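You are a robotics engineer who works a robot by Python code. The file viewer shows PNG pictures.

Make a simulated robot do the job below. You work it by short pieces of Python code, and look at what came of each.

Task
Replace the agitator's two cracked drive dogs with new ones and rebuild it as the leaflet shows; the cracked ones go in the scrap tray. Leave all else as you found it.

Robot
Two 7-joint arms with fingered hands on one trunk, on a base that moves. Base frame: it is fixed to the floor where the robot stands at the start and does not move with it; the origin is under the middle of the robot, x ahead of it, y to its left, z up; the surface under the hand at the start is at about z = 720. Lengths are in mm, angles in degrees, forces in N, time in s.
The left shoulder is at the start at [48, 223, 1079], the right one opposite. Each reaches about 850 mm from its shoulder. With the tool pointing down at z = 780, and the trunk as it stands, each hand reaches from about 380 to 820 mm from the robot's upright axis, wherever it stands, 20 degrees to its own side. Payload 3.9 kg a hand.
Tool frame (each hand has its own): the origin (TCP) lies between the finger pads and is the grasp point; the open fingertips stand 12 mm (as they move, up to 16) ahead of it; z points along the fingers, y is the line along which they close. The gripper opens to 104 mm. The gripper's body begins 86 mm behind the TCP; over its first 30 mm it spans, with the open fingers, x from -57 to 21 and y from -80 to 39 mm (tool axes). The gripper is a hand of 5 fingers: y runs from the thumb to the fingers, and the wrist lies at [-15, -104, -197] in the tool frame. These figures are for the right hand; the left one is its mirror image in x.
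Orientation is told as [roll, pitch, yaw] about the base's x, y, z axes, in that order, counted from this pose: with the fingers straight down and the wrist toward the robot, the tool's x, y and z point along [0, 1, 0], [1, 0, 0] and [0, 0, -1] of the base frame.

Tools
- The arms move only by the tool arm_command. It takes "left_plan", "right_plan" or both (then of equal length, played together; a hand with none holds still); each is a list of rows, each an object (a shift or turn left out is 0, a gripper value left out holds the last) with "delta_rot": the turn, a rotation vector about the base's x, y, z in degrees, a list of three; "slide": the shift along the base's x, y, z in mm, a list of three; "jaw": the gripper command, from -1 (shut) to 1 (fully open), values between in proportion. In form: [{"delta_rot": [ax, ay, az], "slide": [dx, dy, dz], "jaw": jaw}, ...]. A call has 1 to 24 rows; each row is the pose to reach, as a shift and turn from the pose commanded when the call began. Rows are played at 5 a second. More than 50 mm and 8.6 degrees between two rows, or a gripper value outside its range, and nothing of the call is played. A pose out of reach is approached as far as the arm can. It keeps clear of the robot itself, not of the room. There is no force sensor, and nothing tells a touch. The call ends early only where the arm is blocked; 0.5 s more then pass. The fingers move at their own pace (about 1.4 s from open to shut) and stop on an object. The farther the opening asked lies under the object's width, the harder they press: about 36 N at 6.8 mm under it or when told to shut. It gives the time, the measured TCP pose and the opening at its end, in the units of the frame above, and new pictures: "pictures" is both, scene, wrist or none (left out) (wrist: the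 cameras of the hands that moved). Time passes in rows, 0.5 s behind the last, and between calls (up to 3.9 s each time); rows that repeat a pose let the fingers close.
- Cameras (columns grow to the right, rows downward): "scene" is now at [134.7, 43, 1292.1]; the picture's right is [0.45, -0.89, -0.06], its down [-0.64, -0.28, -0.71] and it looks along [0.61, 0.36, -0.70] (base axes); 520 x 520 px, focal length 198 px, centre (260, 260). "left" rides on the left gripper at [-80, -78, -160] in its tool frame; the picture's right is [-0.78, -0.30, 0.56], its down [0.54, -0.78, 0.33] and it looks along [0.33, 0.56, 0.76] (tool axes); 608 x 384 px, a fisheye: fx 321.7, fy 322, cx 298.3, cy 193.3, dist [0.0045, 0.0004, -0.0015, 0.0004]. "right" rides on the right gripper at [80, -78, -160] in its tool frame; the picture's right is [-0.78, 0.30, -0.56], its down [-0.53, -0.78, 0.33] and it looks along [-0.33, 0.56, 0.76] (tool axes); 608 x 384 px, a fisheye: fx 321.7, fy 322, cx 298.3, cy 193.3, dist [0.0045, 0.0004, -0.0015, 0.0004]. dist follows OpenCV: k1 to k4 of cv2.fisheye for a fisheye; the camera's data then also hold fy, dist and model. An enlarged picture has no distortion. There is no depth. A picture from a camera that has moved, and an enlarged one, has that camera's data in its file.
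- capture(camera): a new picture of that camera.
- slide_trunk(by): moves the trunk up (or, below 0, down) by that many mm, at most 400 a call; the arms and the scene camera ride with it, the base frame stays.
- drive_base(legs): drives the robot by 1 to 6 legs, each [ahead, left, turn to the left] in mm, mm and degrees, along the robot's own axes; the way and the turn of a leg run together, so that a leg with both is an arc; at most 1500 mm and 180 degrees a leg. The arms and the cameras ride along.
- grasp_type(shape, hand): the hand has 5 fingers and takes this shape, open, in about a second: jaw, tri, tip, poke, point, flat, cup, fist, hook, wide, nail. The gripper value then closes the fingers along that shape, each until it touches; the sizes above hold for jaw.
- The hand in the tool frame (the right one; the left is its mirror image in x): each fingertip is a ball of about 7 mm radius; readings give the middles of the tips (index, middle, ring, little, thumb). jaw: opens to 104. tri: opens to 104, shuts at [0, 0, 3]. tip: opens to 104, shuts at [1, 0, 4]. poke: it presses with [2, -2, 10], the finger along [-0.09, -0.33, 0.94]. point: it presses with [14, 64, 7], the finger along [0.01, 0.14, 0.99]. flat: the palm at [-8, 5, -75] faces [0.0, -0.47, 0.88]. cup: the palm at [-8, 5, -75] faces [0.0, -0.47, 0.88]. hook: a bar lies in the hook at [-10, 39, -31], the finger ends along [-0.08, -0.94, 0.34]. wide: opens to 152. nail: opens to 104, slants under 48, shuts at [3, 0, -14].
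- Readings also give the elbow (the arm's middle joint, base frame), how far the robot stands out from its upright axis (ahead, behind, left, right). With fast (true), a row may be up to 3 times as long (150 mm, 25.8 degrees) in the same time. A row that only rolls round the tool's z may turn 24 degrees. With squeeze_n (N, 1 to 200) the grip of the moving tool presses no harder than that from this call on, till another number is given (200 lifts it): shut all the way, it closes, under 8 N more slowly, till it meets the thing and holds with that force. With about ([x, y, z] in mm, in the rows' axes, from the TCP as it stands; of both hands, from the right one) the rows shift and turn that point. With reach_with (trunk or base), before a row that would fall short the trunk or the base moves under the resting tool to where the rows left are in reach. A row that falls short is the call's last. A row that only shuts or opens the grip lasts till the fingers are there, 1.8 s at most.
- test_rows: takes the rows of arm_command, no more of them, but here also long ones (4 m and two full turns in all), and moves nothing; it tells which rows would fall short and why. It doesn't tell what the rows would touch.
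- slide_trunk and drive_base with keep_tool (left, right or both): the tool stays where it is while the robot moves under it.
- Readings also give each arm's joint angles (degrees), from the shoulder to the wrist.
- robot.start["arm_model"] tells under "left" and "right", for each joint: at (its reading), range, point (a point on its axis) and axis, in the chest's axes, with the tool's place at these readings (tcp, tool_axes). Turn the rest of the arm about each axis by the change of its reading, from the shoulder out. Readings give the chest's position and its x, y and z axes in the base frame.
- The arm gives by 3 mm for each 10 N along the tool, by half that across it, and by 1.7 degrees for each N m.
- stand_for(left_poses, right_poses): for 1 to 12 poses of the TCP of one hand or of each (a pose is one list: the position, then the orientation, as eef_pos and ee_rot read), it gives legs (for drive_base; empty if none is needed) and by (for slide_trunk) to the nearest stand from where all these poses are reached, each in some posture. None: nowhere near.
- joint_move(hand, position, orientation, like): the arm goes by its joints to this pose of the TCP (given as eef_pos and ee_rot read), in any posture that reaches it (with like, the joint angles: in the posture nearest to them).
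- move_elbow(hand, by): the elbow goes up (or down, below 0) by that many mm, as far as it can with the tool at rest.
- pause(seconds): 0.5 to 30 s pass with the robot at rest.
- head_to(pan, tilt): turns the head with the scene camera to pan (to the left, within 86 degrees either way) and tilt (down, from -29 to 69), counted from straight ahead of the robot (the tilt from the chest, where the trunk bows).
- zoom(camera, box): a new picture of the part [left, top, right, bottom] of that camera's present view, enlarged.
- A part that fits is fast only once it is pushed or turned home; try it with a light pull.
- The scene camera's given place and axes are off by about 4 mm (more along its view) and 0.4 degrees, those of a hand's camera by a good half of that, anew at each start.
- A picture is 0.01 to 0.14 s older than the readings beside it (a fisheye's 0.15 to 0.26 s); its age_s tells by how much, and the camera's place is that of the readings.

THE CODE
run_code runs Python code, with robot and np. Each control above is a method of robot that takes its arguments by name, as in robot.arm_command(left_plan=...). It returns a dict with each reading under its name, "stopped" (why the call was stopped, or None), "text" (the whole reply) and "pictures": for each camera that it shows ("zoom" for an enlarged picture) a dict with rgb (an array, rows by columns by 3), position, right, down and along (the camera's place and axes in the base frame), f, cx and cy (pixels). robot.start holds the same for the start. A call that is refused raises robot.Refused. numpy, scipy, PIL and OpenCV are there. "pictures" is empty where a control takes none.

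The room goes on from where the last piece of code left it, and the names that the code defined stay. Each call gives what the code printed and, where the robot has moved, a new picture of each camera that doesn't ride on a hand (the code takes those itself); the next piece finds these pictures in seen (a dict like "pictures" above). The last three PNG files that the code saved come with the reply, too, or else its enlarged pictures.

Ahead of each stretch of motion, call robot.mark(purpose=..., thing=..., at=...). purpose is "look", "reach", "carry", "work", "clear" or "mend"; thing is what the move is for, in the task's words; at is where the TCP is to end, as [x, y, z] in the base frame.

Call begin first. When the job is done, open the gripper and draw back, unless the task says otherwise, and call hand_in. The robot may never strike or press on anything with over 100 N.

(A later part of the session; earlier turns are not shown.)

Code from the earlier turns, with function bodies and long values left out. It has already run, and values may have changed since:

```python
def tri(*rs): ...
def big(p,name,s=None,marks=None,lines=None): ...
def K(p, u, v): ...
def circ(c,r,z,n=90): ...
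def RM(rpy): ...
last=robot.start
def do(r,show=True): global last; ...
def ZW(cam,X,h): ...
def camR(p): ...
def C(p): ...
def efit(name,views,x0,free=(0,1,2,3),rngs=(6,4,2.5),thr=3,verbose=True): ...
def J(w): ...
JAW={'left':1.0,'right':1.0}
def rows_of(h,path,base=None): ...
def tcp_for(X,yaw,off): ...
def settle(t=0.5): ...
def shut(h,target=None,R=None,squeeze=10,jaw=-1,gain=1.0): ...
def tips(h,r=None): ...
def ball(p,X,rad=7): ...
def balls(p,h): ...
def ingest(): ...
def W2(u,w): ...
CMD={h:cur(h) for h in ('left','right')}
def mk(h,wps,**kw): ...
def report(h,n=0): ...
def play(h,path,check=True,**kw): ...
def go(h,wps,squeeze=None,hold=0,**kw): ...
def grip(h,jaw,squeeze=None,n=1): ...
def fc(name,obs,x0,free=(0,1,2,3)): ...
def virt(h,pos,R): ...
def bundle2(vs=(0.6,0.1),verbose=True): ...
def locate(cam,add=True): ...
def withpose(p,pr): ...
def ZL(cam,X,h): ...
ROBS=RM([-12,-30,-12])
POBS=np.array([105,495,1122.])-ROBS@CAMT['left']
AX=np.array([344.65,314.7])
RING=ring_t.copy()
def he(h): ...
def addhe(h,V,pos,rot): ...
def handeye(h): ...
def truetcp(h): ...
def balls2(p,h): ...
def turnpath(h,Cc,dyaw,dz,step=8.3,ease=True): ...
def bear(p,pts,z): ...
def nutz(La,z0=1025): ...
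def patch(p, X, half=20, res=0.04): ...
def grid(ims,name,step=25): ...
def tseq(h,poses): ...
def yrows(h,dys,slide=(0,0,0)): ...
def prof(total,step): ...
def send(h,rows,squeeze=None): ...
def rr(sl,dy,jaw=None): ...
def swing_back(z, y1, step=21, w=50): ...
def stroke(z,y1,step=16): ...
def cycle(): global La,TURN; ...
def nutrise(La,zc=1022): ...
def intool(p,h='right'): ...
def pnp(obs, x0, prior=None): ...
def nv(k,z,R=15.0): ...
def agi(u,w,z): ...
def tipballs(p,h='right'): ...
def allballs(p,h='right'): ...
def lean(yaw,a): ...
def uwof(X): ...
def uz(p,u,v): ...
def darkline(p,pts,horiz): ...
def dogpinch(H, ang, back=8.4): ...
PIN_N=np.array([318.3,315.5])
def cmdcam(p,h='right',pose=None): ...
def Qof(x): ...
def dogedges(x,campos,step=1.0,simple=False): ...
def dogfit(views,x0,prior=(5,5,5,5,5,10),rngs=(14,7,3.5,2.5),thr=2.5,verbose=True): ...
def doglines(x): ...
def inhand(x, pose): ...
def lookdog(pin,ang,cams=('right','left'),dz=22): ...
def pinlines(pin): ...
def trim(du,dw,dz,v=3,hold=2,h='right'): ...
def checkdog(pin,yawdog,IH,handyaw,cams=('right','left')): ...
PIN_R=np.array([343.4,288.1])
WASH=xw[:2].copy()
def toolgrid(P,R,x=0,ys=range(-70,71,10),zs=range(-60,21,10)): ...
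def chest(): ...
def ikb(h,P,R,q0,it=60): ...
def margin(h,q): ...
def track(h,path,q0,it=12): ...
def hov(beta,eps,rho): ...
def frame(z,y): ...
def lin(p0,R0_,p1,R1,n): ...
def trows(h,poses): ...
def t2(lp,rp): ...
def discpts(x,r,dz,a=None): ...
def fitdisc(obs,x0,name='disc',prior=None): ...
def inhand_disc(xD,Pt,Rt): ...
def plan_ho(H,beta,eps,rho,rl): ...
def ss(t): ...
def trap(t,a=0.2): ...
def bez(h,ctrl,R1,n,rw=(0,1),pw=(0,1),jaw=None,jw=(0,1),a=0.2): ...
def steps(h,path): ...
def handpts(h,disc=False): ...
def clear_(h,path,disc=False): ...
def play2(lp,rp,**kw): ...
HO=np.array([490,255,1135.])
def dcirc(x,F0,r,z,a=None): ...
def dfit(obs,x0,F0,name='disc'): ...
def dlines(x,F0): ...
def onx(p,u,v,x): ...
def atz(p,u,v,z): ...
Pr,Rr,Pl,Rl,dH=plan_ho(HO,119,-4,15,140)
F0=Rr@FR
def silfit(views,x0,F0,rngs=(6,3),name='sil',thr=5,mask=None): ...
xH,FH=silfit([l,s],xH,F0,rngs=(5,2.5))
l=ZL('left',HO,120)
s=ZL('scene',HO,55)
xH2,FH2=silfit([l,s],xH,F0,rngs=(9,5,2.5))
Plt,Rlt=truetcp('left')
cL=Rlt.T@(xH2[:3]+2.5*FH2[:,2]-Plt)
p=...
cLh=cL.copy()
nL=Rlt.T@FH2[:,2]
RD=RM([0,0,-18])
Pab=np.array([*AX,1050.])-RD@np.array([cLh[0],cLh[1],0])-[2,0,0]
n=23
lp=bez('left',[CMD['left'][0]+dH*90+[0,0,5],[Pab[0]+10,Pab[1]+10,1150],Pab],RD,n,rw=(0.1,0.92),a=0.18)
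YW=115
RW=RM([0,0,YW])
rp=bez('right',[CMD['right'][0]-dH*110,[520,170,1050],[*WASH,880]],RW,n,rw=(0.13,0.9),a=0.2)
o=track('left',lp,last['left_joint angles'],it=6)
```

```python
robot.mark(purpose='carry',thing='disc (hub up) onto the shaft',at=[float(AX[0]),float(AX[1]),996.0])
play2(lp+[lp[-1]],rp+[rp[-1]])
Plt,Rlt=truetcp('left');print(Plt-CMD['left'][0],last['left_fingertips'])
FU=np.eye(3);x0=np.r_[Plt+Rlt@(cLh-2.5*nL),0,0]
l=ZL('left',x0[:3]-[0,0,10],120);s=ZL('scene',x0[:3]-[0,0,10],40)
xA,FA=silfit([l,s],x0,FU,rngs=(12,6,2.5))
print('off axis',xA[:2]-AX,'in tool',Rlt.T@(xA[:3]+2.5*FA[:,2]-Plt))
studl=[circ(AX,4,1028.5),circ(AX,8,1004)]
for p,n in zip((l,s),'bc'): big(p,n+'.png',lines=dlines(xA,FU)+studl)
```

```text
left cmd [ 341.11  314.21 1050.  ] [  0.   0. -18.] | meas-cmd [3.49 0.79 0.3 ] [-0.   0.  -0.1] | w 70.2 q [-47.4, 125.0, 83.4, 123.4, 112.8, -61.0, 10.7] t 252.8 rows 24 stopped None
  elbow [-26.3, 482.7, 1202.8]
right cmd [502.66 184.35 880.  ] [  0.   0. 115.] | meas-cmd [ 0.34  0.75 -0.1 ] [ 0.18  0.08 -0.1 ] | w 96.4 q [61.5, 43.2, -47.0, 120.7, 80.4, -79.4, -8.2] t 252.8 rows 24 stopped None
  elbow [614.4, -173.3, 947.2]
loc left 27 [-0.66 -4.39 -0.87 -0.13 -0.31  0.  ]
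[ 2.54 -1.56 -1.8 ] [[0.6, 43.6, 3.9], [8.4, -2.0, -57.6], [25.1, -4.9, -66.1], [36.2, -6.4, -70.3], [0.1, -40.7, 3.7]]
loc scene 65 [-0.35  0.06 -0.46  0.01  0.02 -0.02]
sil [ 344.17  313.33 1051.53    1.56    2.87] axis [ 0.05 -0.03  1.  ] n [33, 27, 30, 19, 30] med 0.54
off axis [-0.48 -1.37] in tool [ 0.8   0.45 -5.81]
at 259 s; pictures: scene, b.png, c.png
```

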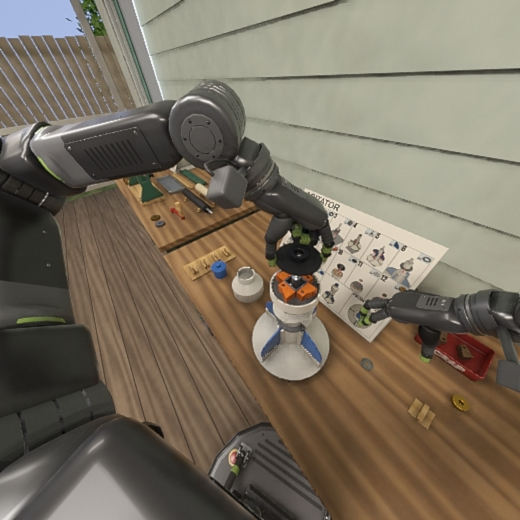

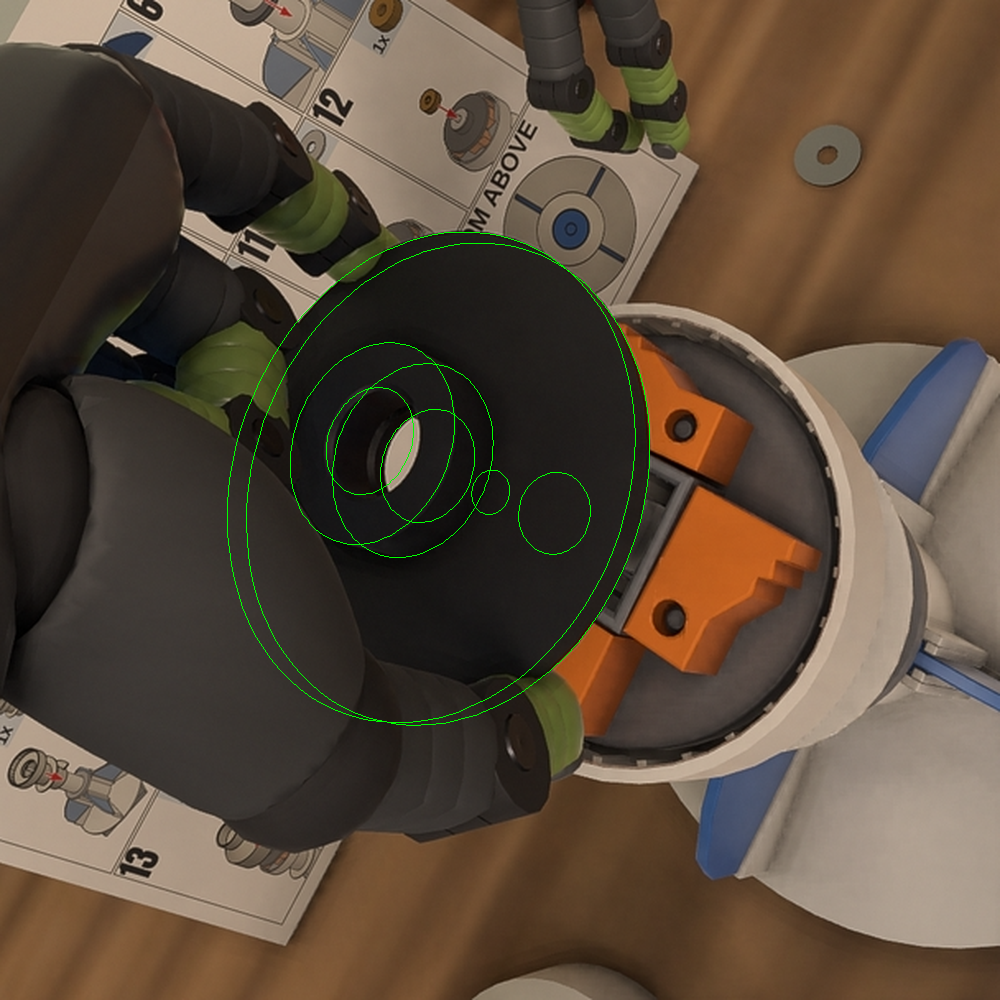

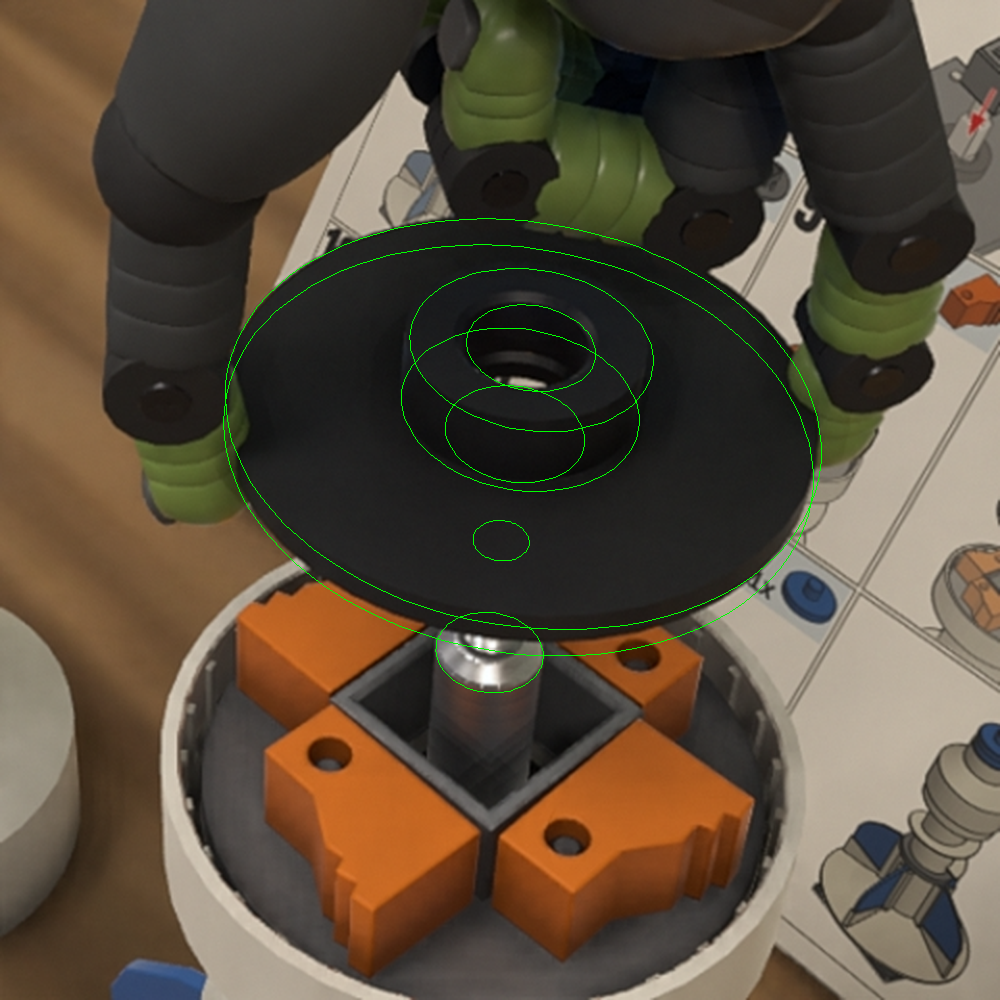

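```python
def bright(p,gam=0.5):
    q=dict(p);q['rgb']=(255*(p['rgb']/255.)**gam).astype(np.uint8);return q
obs=[(s,40,0,[(330,580),(450,628),(560,641),(700,612),(790,540)]),(s,40,5,[(300,275),(780,335)]),(s,16,16,[(531,420),(408,325),(652,345)])]
xA,FA=dfit(obs,xA+[0,0,2,0,0],FU)
xA,FA=silfit([s],xA,FU,rngs=(4,2.5))
xL,FL=silfit([l],xA,FU,rngs=(12,6,2.5))
rl=efit('ring in left',[(l,[(-60,60)])],[*RING[:2],980.7,50],free=(0,1),rngs=(8,4,2.5))
rs=efit('ring in scene',[(s,[(-90,90)])],[*RING[:2],980.7,50],free=(0,1),rngs=(8,4,2.5))
ringl=[circ(RING,50,980.7)]
big(bright(l),'b.png',lines=dlines(xA,FU)+studl+ringl+[circ(PIN_N,3.5,992),circ(PIN_R,3.5,992)]);big(bright(s),'c.png',lines=dlines(xA,FU)+studl+ringl+[circ(PIN_N,3.5,992),circ(PIN_R,3.5,992)])
```

```text
disc [ 345.78  315.46 1050.13   -0.89    1.74] axis [0.03 0.02 1.  ] res 2.1 0.7
sil [ 345.68  316.02 1050.13    0.14    1.15] axis [ 0.02 -0.    1.  ] n [51, 41, 3] med 0.21
sil [ 346.21  313.57 1050.33    1.15   -3.05] axis [-0.05 -0.02  1.  ] n [34, 21, 31] med 0.48
ring in left [345.29 315.44 980.7   50.  ] n [29] med px 0.47
ring in scene [344.23 314.44 980.7   50.  ] n [41] med px 0.21
at 259 s; pictures: b.png, c.png
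```

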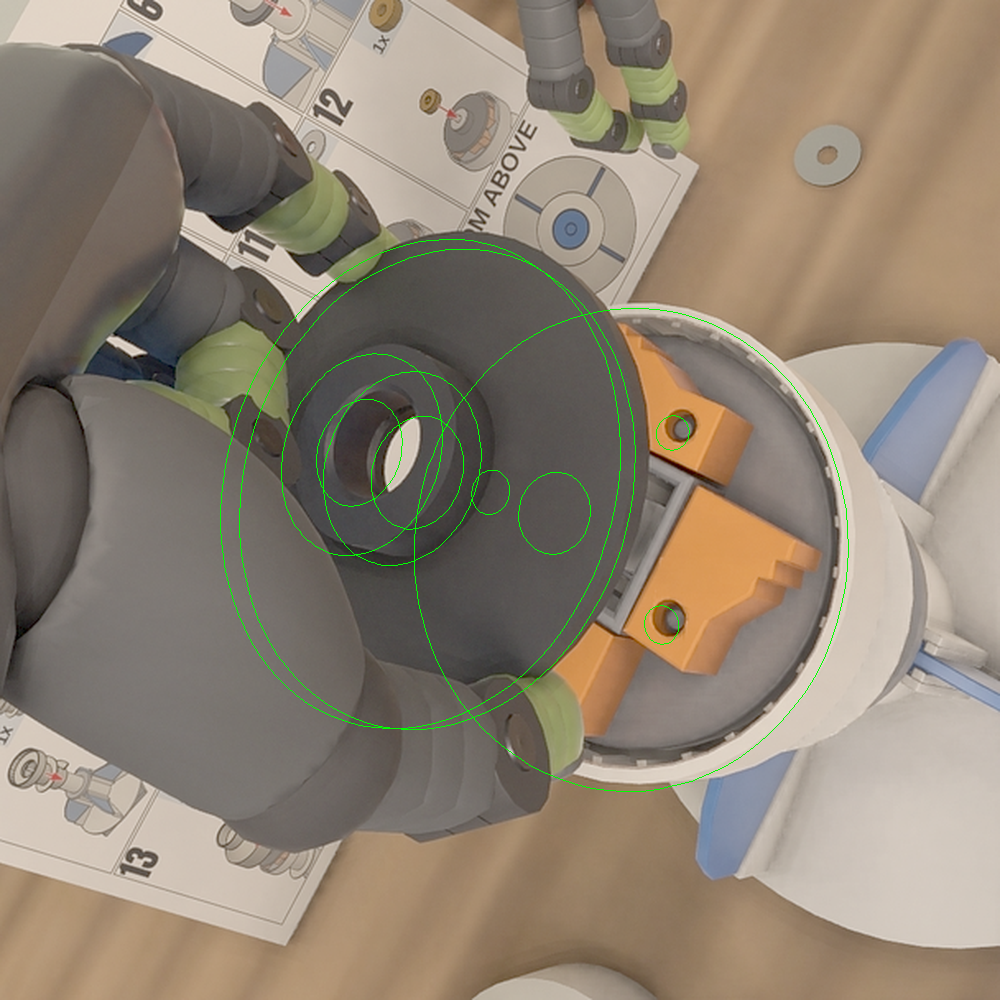

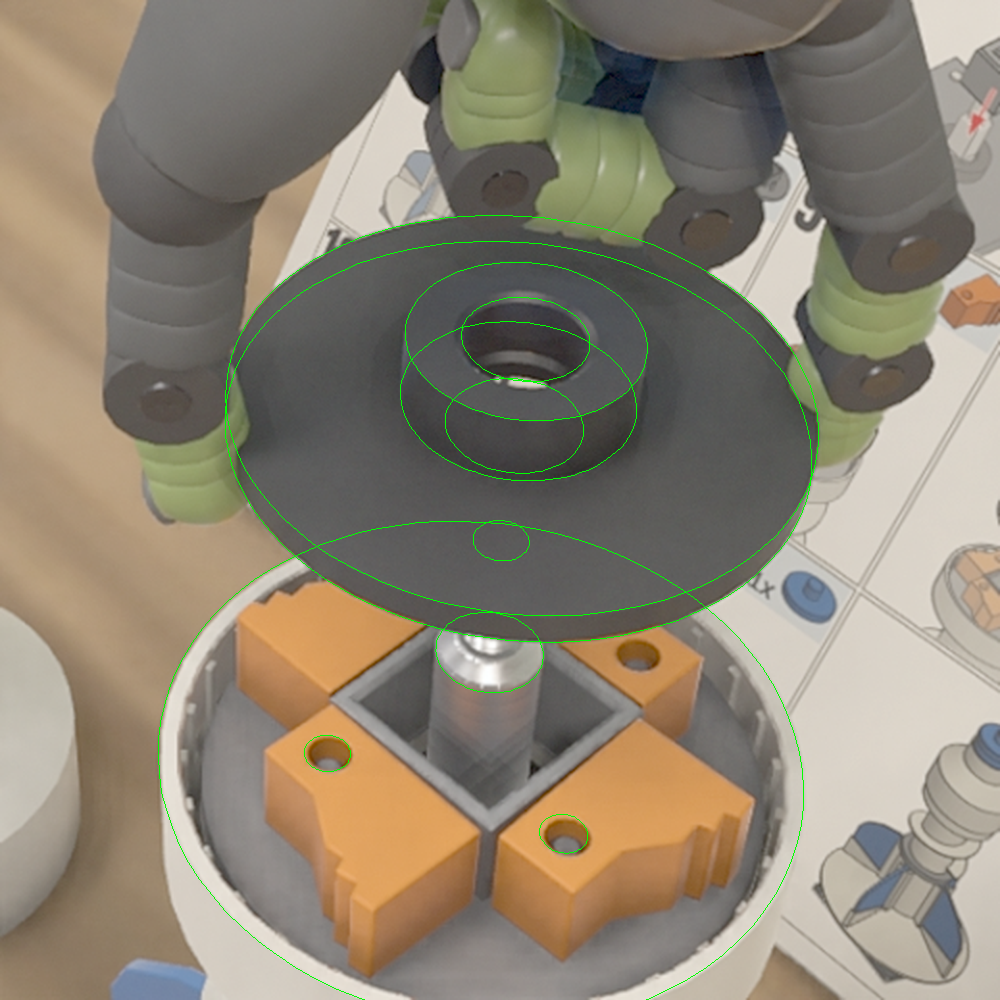

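```python
p=CMD['left'][0]+[-1.0,-0.9,0]
go('left',[dict(p=p+[0,0,-12],b=5),dict(p=p+[0,0,-43.5])],v=9,v0=5,v1=3,hold=1)
s=withpose(ZW('scene',np.array([*AX,1008]),36),(s['position'],camR(s)))
x0=xA+[-1,-0.9,-43.5,0,0]
xB,FB=silfit([s],x0,FU,rngs=(12,6,2.5))
print('off',xB[:2]-AX)
l=ZW('left',np.array([*AX,1008]),110)
big(bright(s),'c.png',lines=dlines(xB,FU)+studl+ringl+[circ(PIN_N,3.5,992),circ(PIN_R,3.5,992)]);big(bright(l),'b.png')
```

```text
left cmd [ 340.11  313.31 1006.5 ] [  0.   0. -18.] | meas-cmd [-0.41  0.29  0.1 ] [-0.03 -0.1  -0.1 ] | w 72.4 q [-48.0, 123.7, 76.9, 128.2, 107.2, -54.7, 12.5] t 262.5 rows 7 stopped None
sil [ 342.34  312.79 1007.64   -0.31    1.57] axis [0.03 0.01 1.  ] n [49, 40, 3] med 0.2
off [-2.31 -1.91]
at 263 s; pictures: scene, c.png, b.png
```

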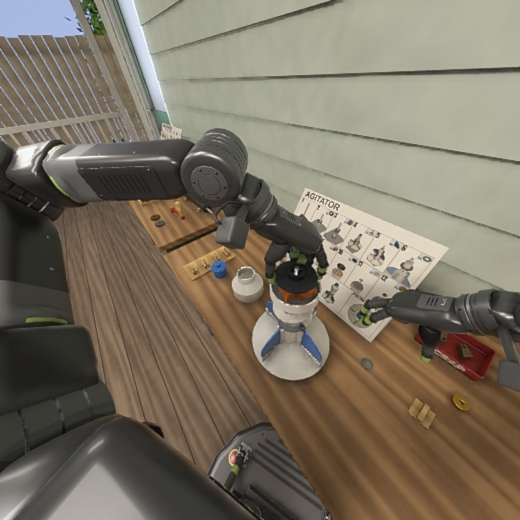

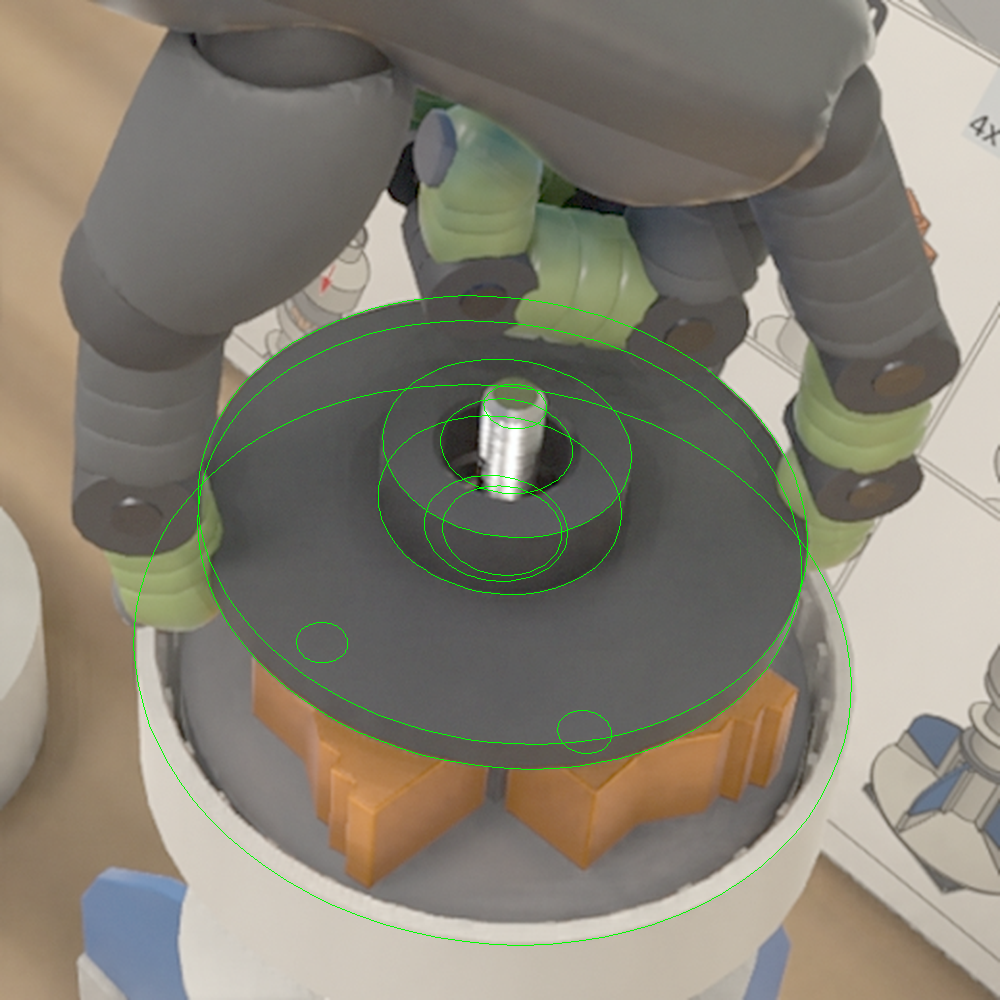

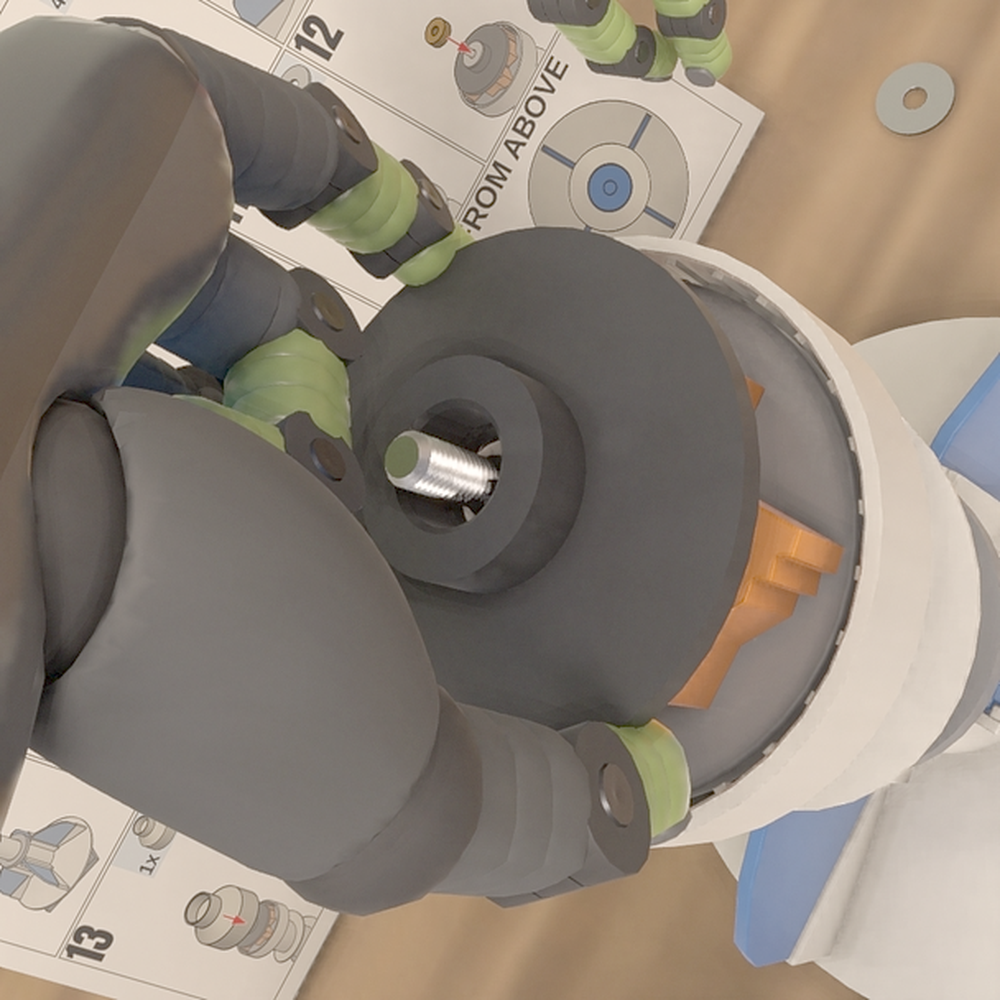

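```python
Pq=np.array([340.8,313.3,1006.3]);Rq=CMD['left'][1]
def onxq(p,u,v,x):
    o,d=K(p,u,v);o=Rq.T@(o-Pq);d=Rq.T@d;return o+d*(x-o[0])/d[0]
print('cam',Rq.T@(s['position']-Pq))
for n,u,v,x in (('PIP cap',685,335,0.5),('DIP cap',480,300,0.5),('tip',478,165,8.4),('phalanx mid',585,275,8.4),('phalanx under',585,342,8.4)): print(n,onxq(s,u,v,x))
lc=C(l)
print('PIP',Rq.T@(tri(K(s,685,335),K(lc,322,308))[0]-Pq),'DIP',Rq.T@(tri(K(s,480,300),K(lc,327,457))[0]-Pq))
X,e=tri(K(s,515,397),K(lc,402,457));print('stud top',X,e,Rq.T@(np.array([*AX,1029.6])-Pq))
```

```text
cam [-240.25  -61.45 -285.44]
PIP cap [  0.5  23.4 -35.1]
DIP cap [  0.5   -3.1  -44.22]
tip [  8.4   -2.9  -59.57]
phalanx mid [  8.4   12.01 -39.3 ]
phalanx under [  8.4   13.11 -27.06]
PIP [  4.45  24.87 -31.64] DIP [  3.53  -2.35 -41.24]
stud top [ 346.52  317.82 1026.52] [0.05173326266549983, 0.05173326266529829] [  2.52   3.23 -23.3 ]
at 263 s; pictures: none, as the robot has not moved
```

```python
p=CMD['left'][0]+[2.8,1.0,0]
go('left',[dict(p=p+[0,0,-1],b=1),dict(p=p+[0,0,-7])],v=2.5,v0=2.5,v1=2,acc=3,hold=1)
s=withpose(ZW('scene',np.array([*AX,1008]),36),(s['position'],camR(s)))
x0=np.r_[AX,1000,0,1]
xB,FB=silfit([s],x0,FU,rngs=(12,6,2.5))
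print('off',xB[:2]-AX)
l=ZW('left',np.array([*AX,1003]),110)
big(bright(s),'c.png',lines=dlines(xB,FU)+studl+ringl);big(bright(l),'b.png')
```

```text
left cmd [342.91 314.31 999.5 ] [  0.   0. -18.] | meas-cmd [1.49 0.69 0.7 ] [-0.1   0.03 -0.1 ] | w 70.3 q [-48.8, 124.1, 76.0, 127.9, 106.1, -53.8, 12.5] t 266.3 rows 5 stopped None
sil [ 345.93  315.15 1000.45    0.2     1.73] axis [ 0.03 -0.    1.  ] n [48, 43, 3] med 0.19
off [1.28 0.45]
at 267 s; pictures: scene, c.png, b.png
```

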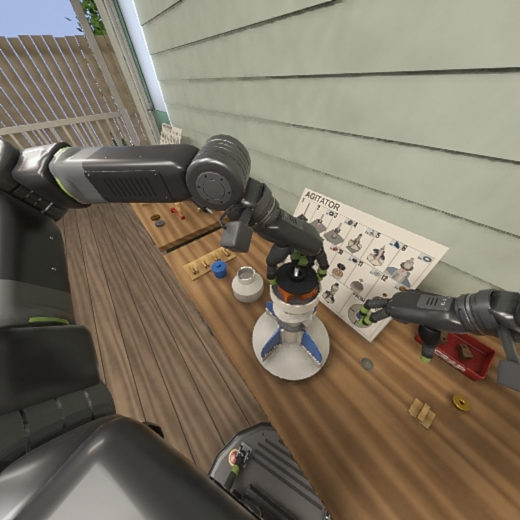

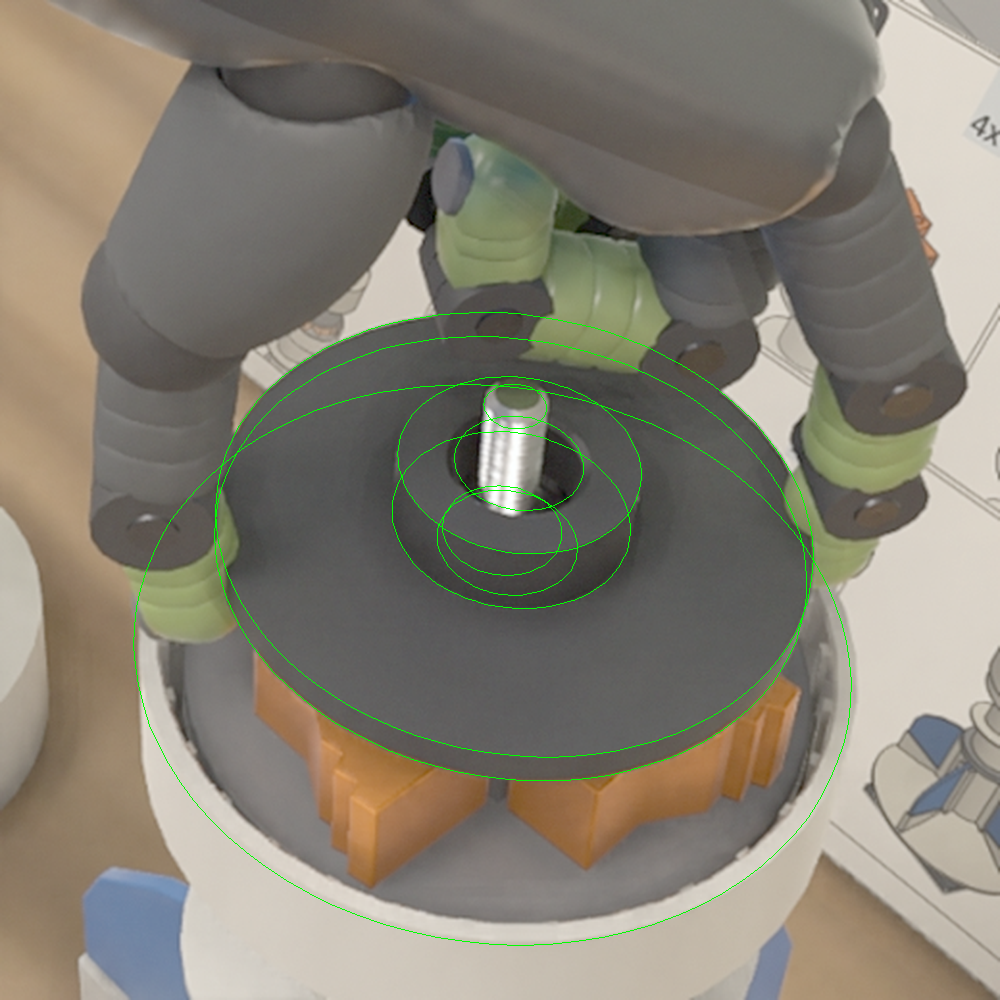

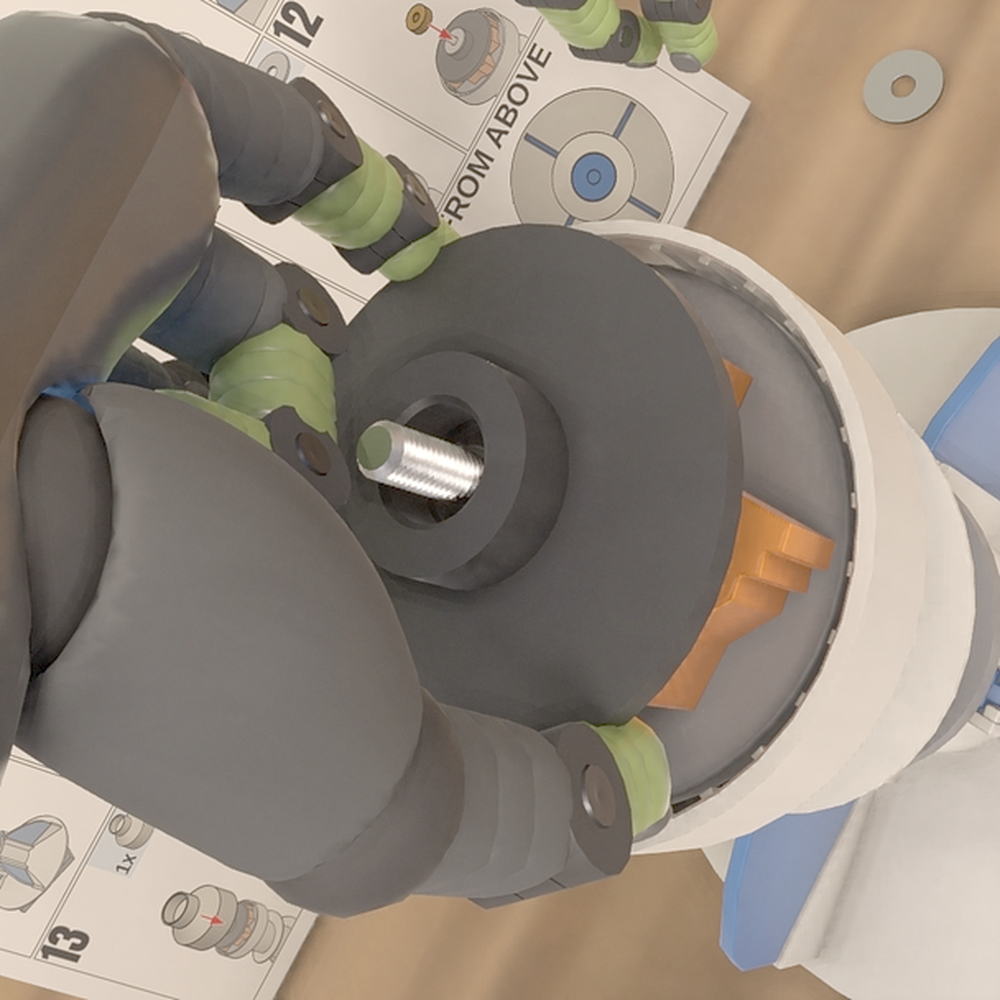

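```python
p=CMD['left'][0].copy()
robot.mark(purpose='clear',thing='disc',at=[float(p[0]),float(p[1]),1055.0])
R_=CMD['left'][1]
path=[(p+[-0.5,0,0],R_,J(98))]*3+[(p+[-0.5,0,dz],R_,J(98)) for dz in (3,9,19,32,45,53,55.5)]
play('left',path)
s=ZL('scene',np.array([*AX,1000]),36)
xB,FB=silfit([s],np.r_[AX,992.2,0,0],FU,rngs=(12,6,2.5))
l=ZL('left',np.array([*AX,1000]),90)
big(bright(s),'c.png',lines=dlines(np.r_[AX,992.2,0,0],FU)+ringl);big(bright(l),'b.png',lines=dlines(np.r_[AX,992.2,0,0],FU)+ringl)
```

```text
left cmd [ 342.41  314.31 1055.  ] [  0.   0. -18.] | meas-cmd [2.09 1.39 0.8 ] [-0.03 -0.1  -0.1 ] | w 92.8 q [-44.6, 125.6, 80.8, 122.5, 114.6, -60.2, 9.7] t 274.5 rows 10 stopped None
loc scene 88 [-0.02 -0.09 -0.25 -0.   -0.01 -0.02]
sil [344.97 315.02 991.53  -0.11   0.01] axis [0. 0. 1.] n [45, 59, 24] med 0.19
loc left 48 [ 0.29  0.5   0.06 -0.02  0.04 -0.01]
at 280 s; pictures: scene, c.png, b.png
```

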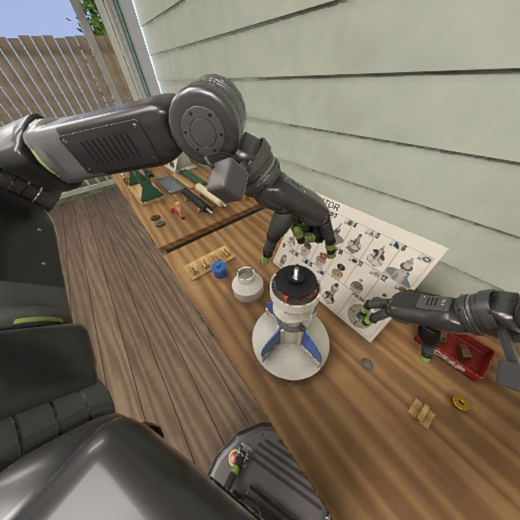

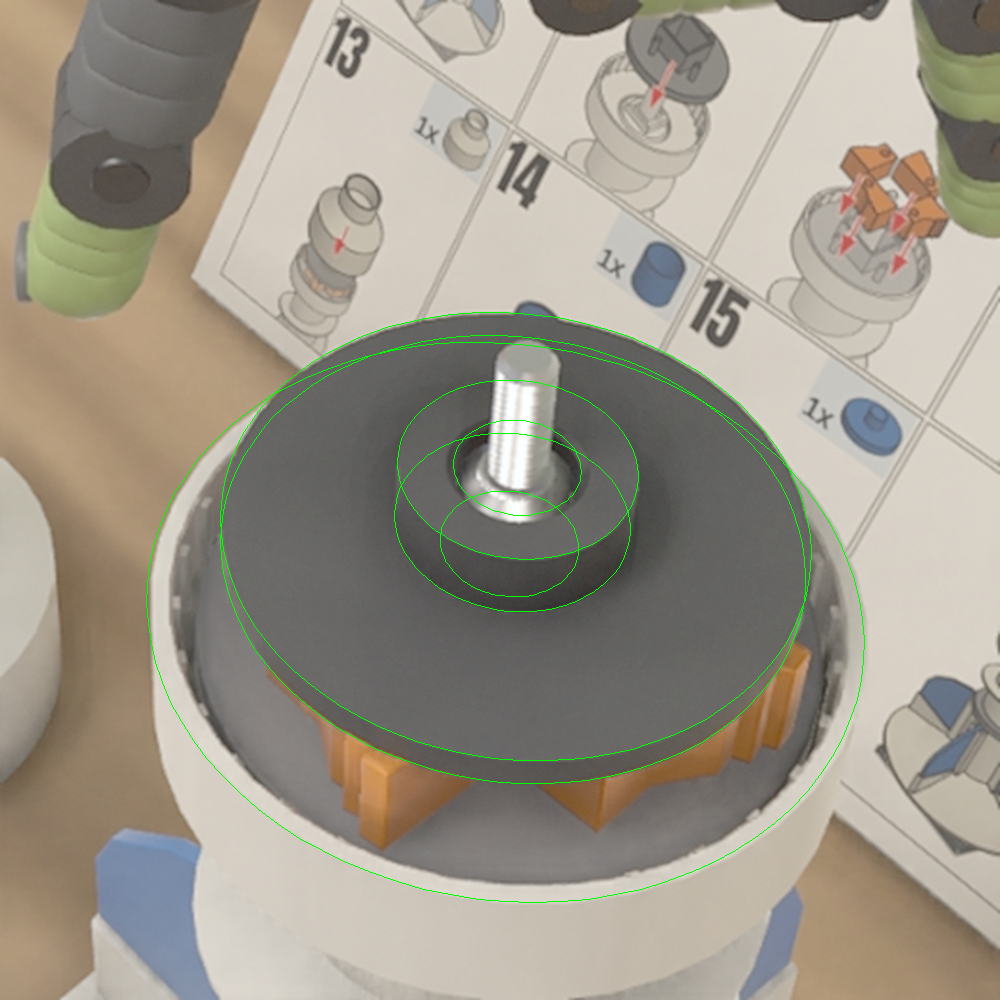

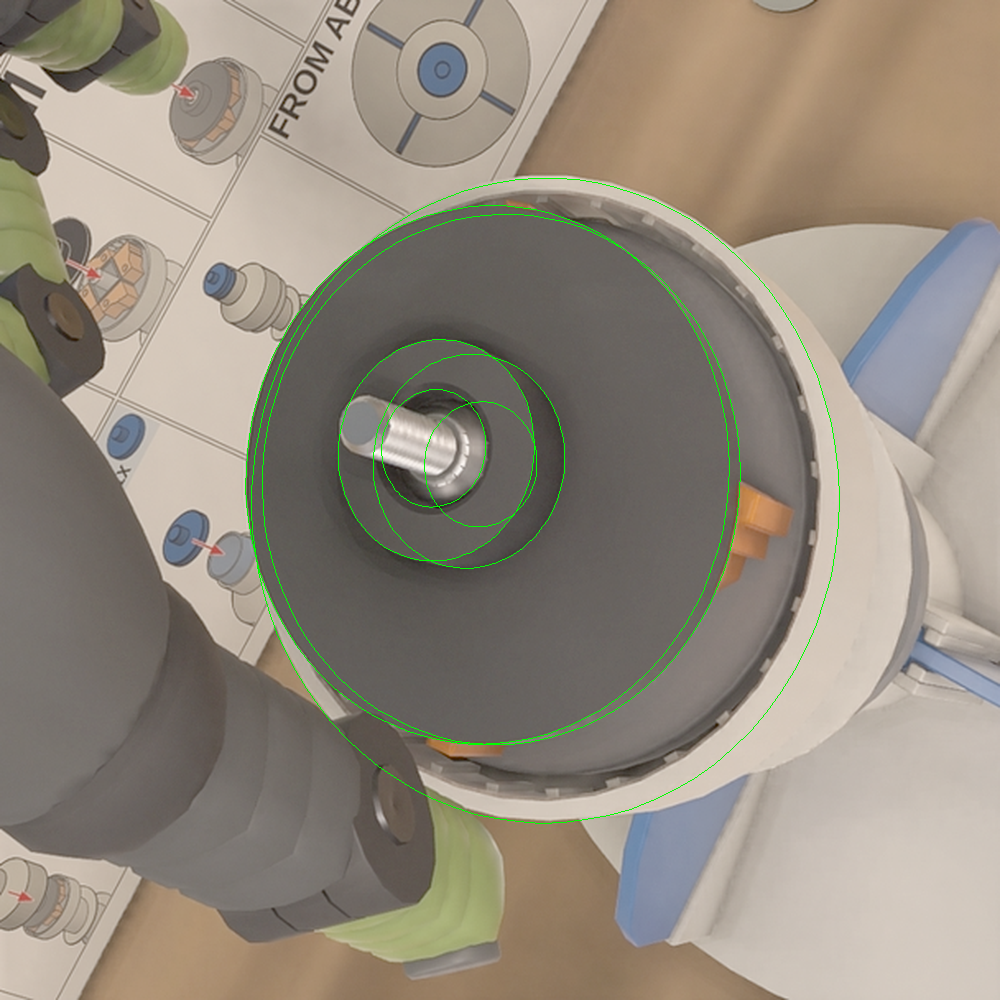

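```python
robot.mark(purpose='reach',thing='washer',at=[float(WASH[0]),float(WASH[1]),728.0])
do(robot.grasp_type(shape='nail',hand='right'),False);JAW['right']=1.0
print(last['right_fingertips'])
n=13
lp=bez('left',[[320,400,1075],POBS],ROBS if np.shape(ROBS)==(3,3) else RM(ROBS),n,a=0.25)
rp=bez('right',[[*WASH,752]],RW,n,a=0.25,jaw=J(40),jw=(0,0.5))
print(steps('left',lp),steps('right',rp),clear_('left',lp),clear_('right',rp))
play2(lp+[lp[-1]],rp+[rp[-1]])
print(last['right_fingertips'])
g=ZL('right',np.array([*WASH,730]),70);s=ZL('scene',np.array([*WASH,740]),30)
xw=efit('washer',[(g,'all')],[*WASH,723.1,15],free=(0,1),rngs=(25,10,4,2.5))
Prt,Rrt=truetcp('right');print(Prt-CMD['right'][0])
big(g,'a.png',lines=[circ(xw,15,xw[2])]+tipballs(g));big(s,'b.png',lines=[circ(WASH,15,723.1)]+tipballs(s))
```

```text
[[0.1, 53.7, 4.1], [-8.8, -2.2, -43.0], [-25.0, -7.0, -55.1], [-35.7, -9.2, -61.9], [-0.2, -60.0, 1.1]]
(np.float64(22.3), np.float64(3.3)) (np.float64(13.1), np.float64(0.0)) {'agi': (41, 2, (0, 59, 3)), 'leaf': (254, 0, (9, 59, 3)), 'table': (249, 12, (0, -59, 3))} {'agi': (31, 7, (0, 62, -30)), 'leaf': (41, 12, (-45, 25, -55)), 'table': (19, 12, (0, 59, 3))}
left cmd [ 265.1   506.96 1011.06] [-12. -30. -12.] | meas-cmd [ 0.6  -0.36  0.14] [0.11 0.08 0.05] | w 92.8 q [-59.3, 94.1, 72.0, 102.0, 150.6, -54.2, -54.6] t 284.6 rows 14 stopped None
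  elbow [-167.1, 450.6, 1097.2]
right cmd [502.66 184.35 752.  ] [  0.   0. 115.] | meas-cmd [-0.56  1.75  1.6 ] [ 0.22 -0.01 -0.1 ] | w 40.6 q [47.1, 43.7, -53.5, 114.8, 69.0, -65.5, -18.3] t 284.6 rows 14 stopped None
  elbow [580.8, -202.5, 904.8]
[[0.6, 27.1, -13.7], [-9.2, -3.8, -46.7], [-25.0, -7.0, -55.1], [-37.3, -8.2, -62.4], [2.2, -27.9, -15.9]]
loc right 108 [-0.39  0.53  0.23  0.03 -0.08 -0.05]
loc scene 127 [ 0.29  0.13  0.18 -0.04 -0.02  0.01]
washer [502.56 184.37 723.1   15.  ] n [120] med px 0.01
[-0.44  0.58  2.08]
at 285 s; pictures: scene, a.png, b.png
```

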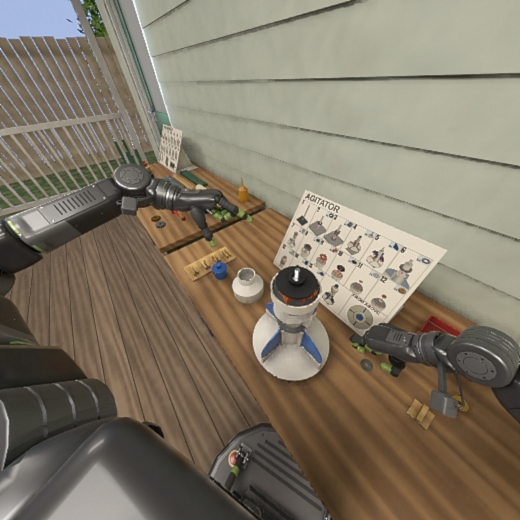

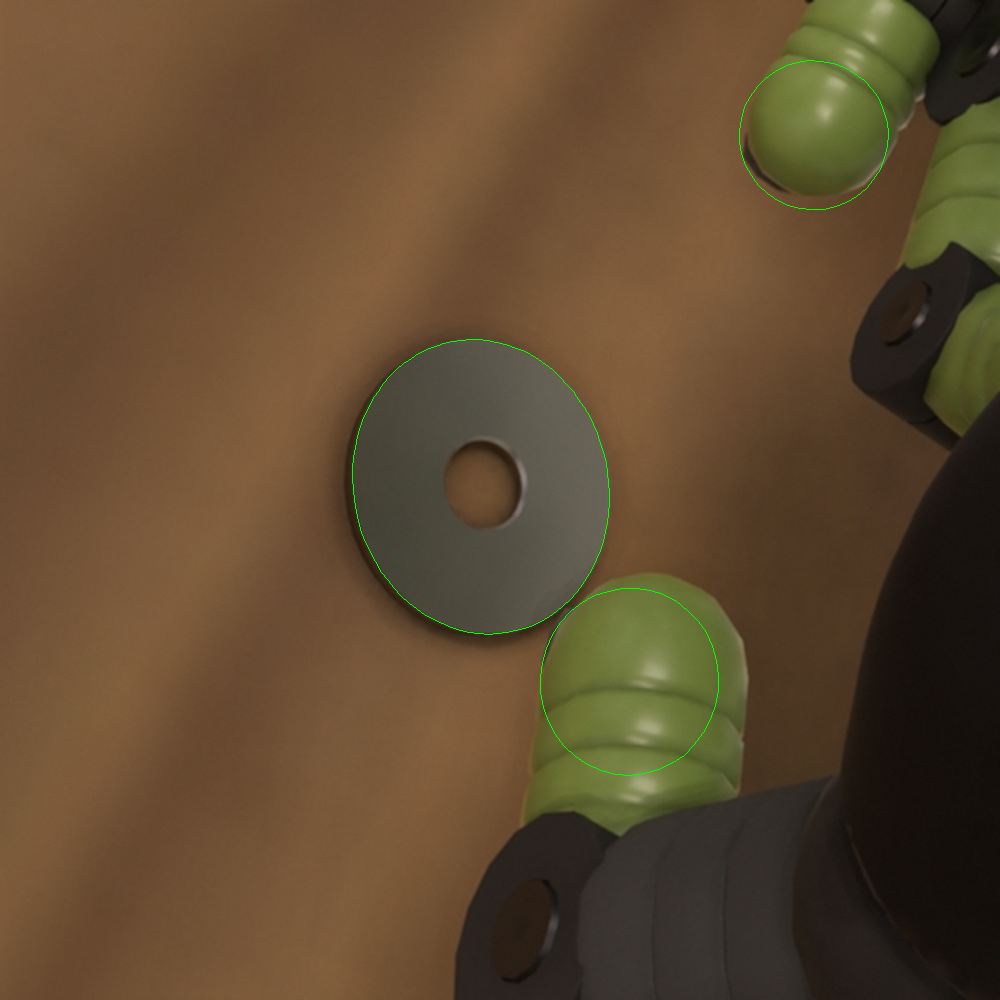

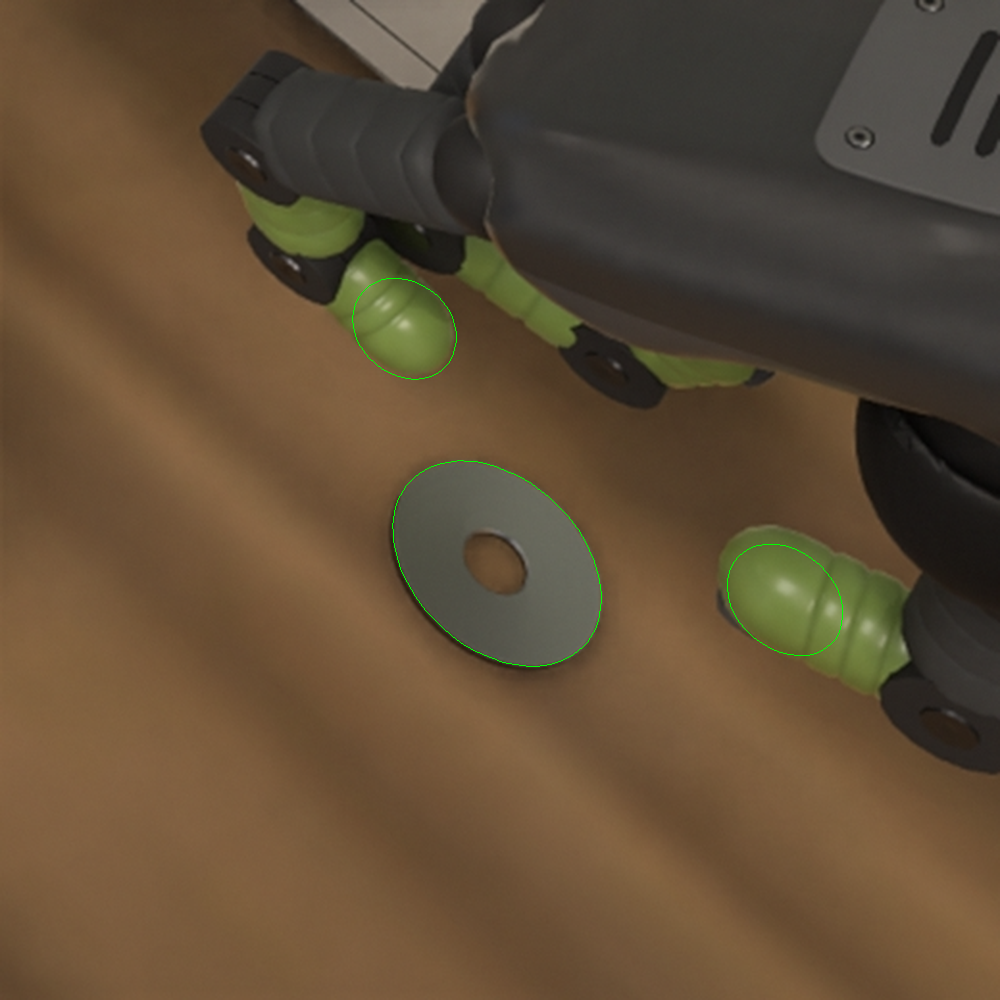

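```python
offR=Prt-CMD['right'][0]
tg=np.array([*WASH,722.0])-RW@np.array([0.8,0.2,0])-offR
go('right',[dict(p=tg)],v=10,v0=6,v1=3,hold=1)
print(last['right_fingertips'])
g=ZL('right',np.array([*WASH,727]),60);s=ZL('scene',np.array([*WASH,727]),22)
Prt,Rrt=truetcp('right');print(Prt,Prt-CMD['right'][0],'washer in tool',Rrt.T@(np.array([*WASH,723.1])-Prt))
big(g,'a.png',lines=[circ(WASH,15,723.1)]+tipballs(g));big(s,'b.png',lines=[circ(WASH,15,723.1)]+tipballs(s))
```

```text
right cmd [503.92 183.93 719.92] [  0.   0. 115.] | meas-cmd [0.18 0.37 0.78] [ 0.09  0.04 -0.1 ] | w 40.6 q [44.1, 43.3, -54.8, 111.8, 67.2, -61.9, -21.3] t 285.8 rows 5 stopped None
[[0.6, 27.1, -13.7], [-9.2, -3.8, -46.7], [-25.0, -7.0, -55.1], [-37.3, -8.2, -62.4], [2.2, -27.9, -15.9]]
loc right 84 [-0.36 -0.33  3.1   0.06 -0.06 -0.08]
loc scene 128 [ 0.2   0.07  0.13 -0.03 -0.02  0.01]
[503.42 183.73 724.82] [-0.5 -0.2  4.9] washer in tool [0.43 0.88 1.72]
at 286 s; pictures: scene, a.png, b.png
```

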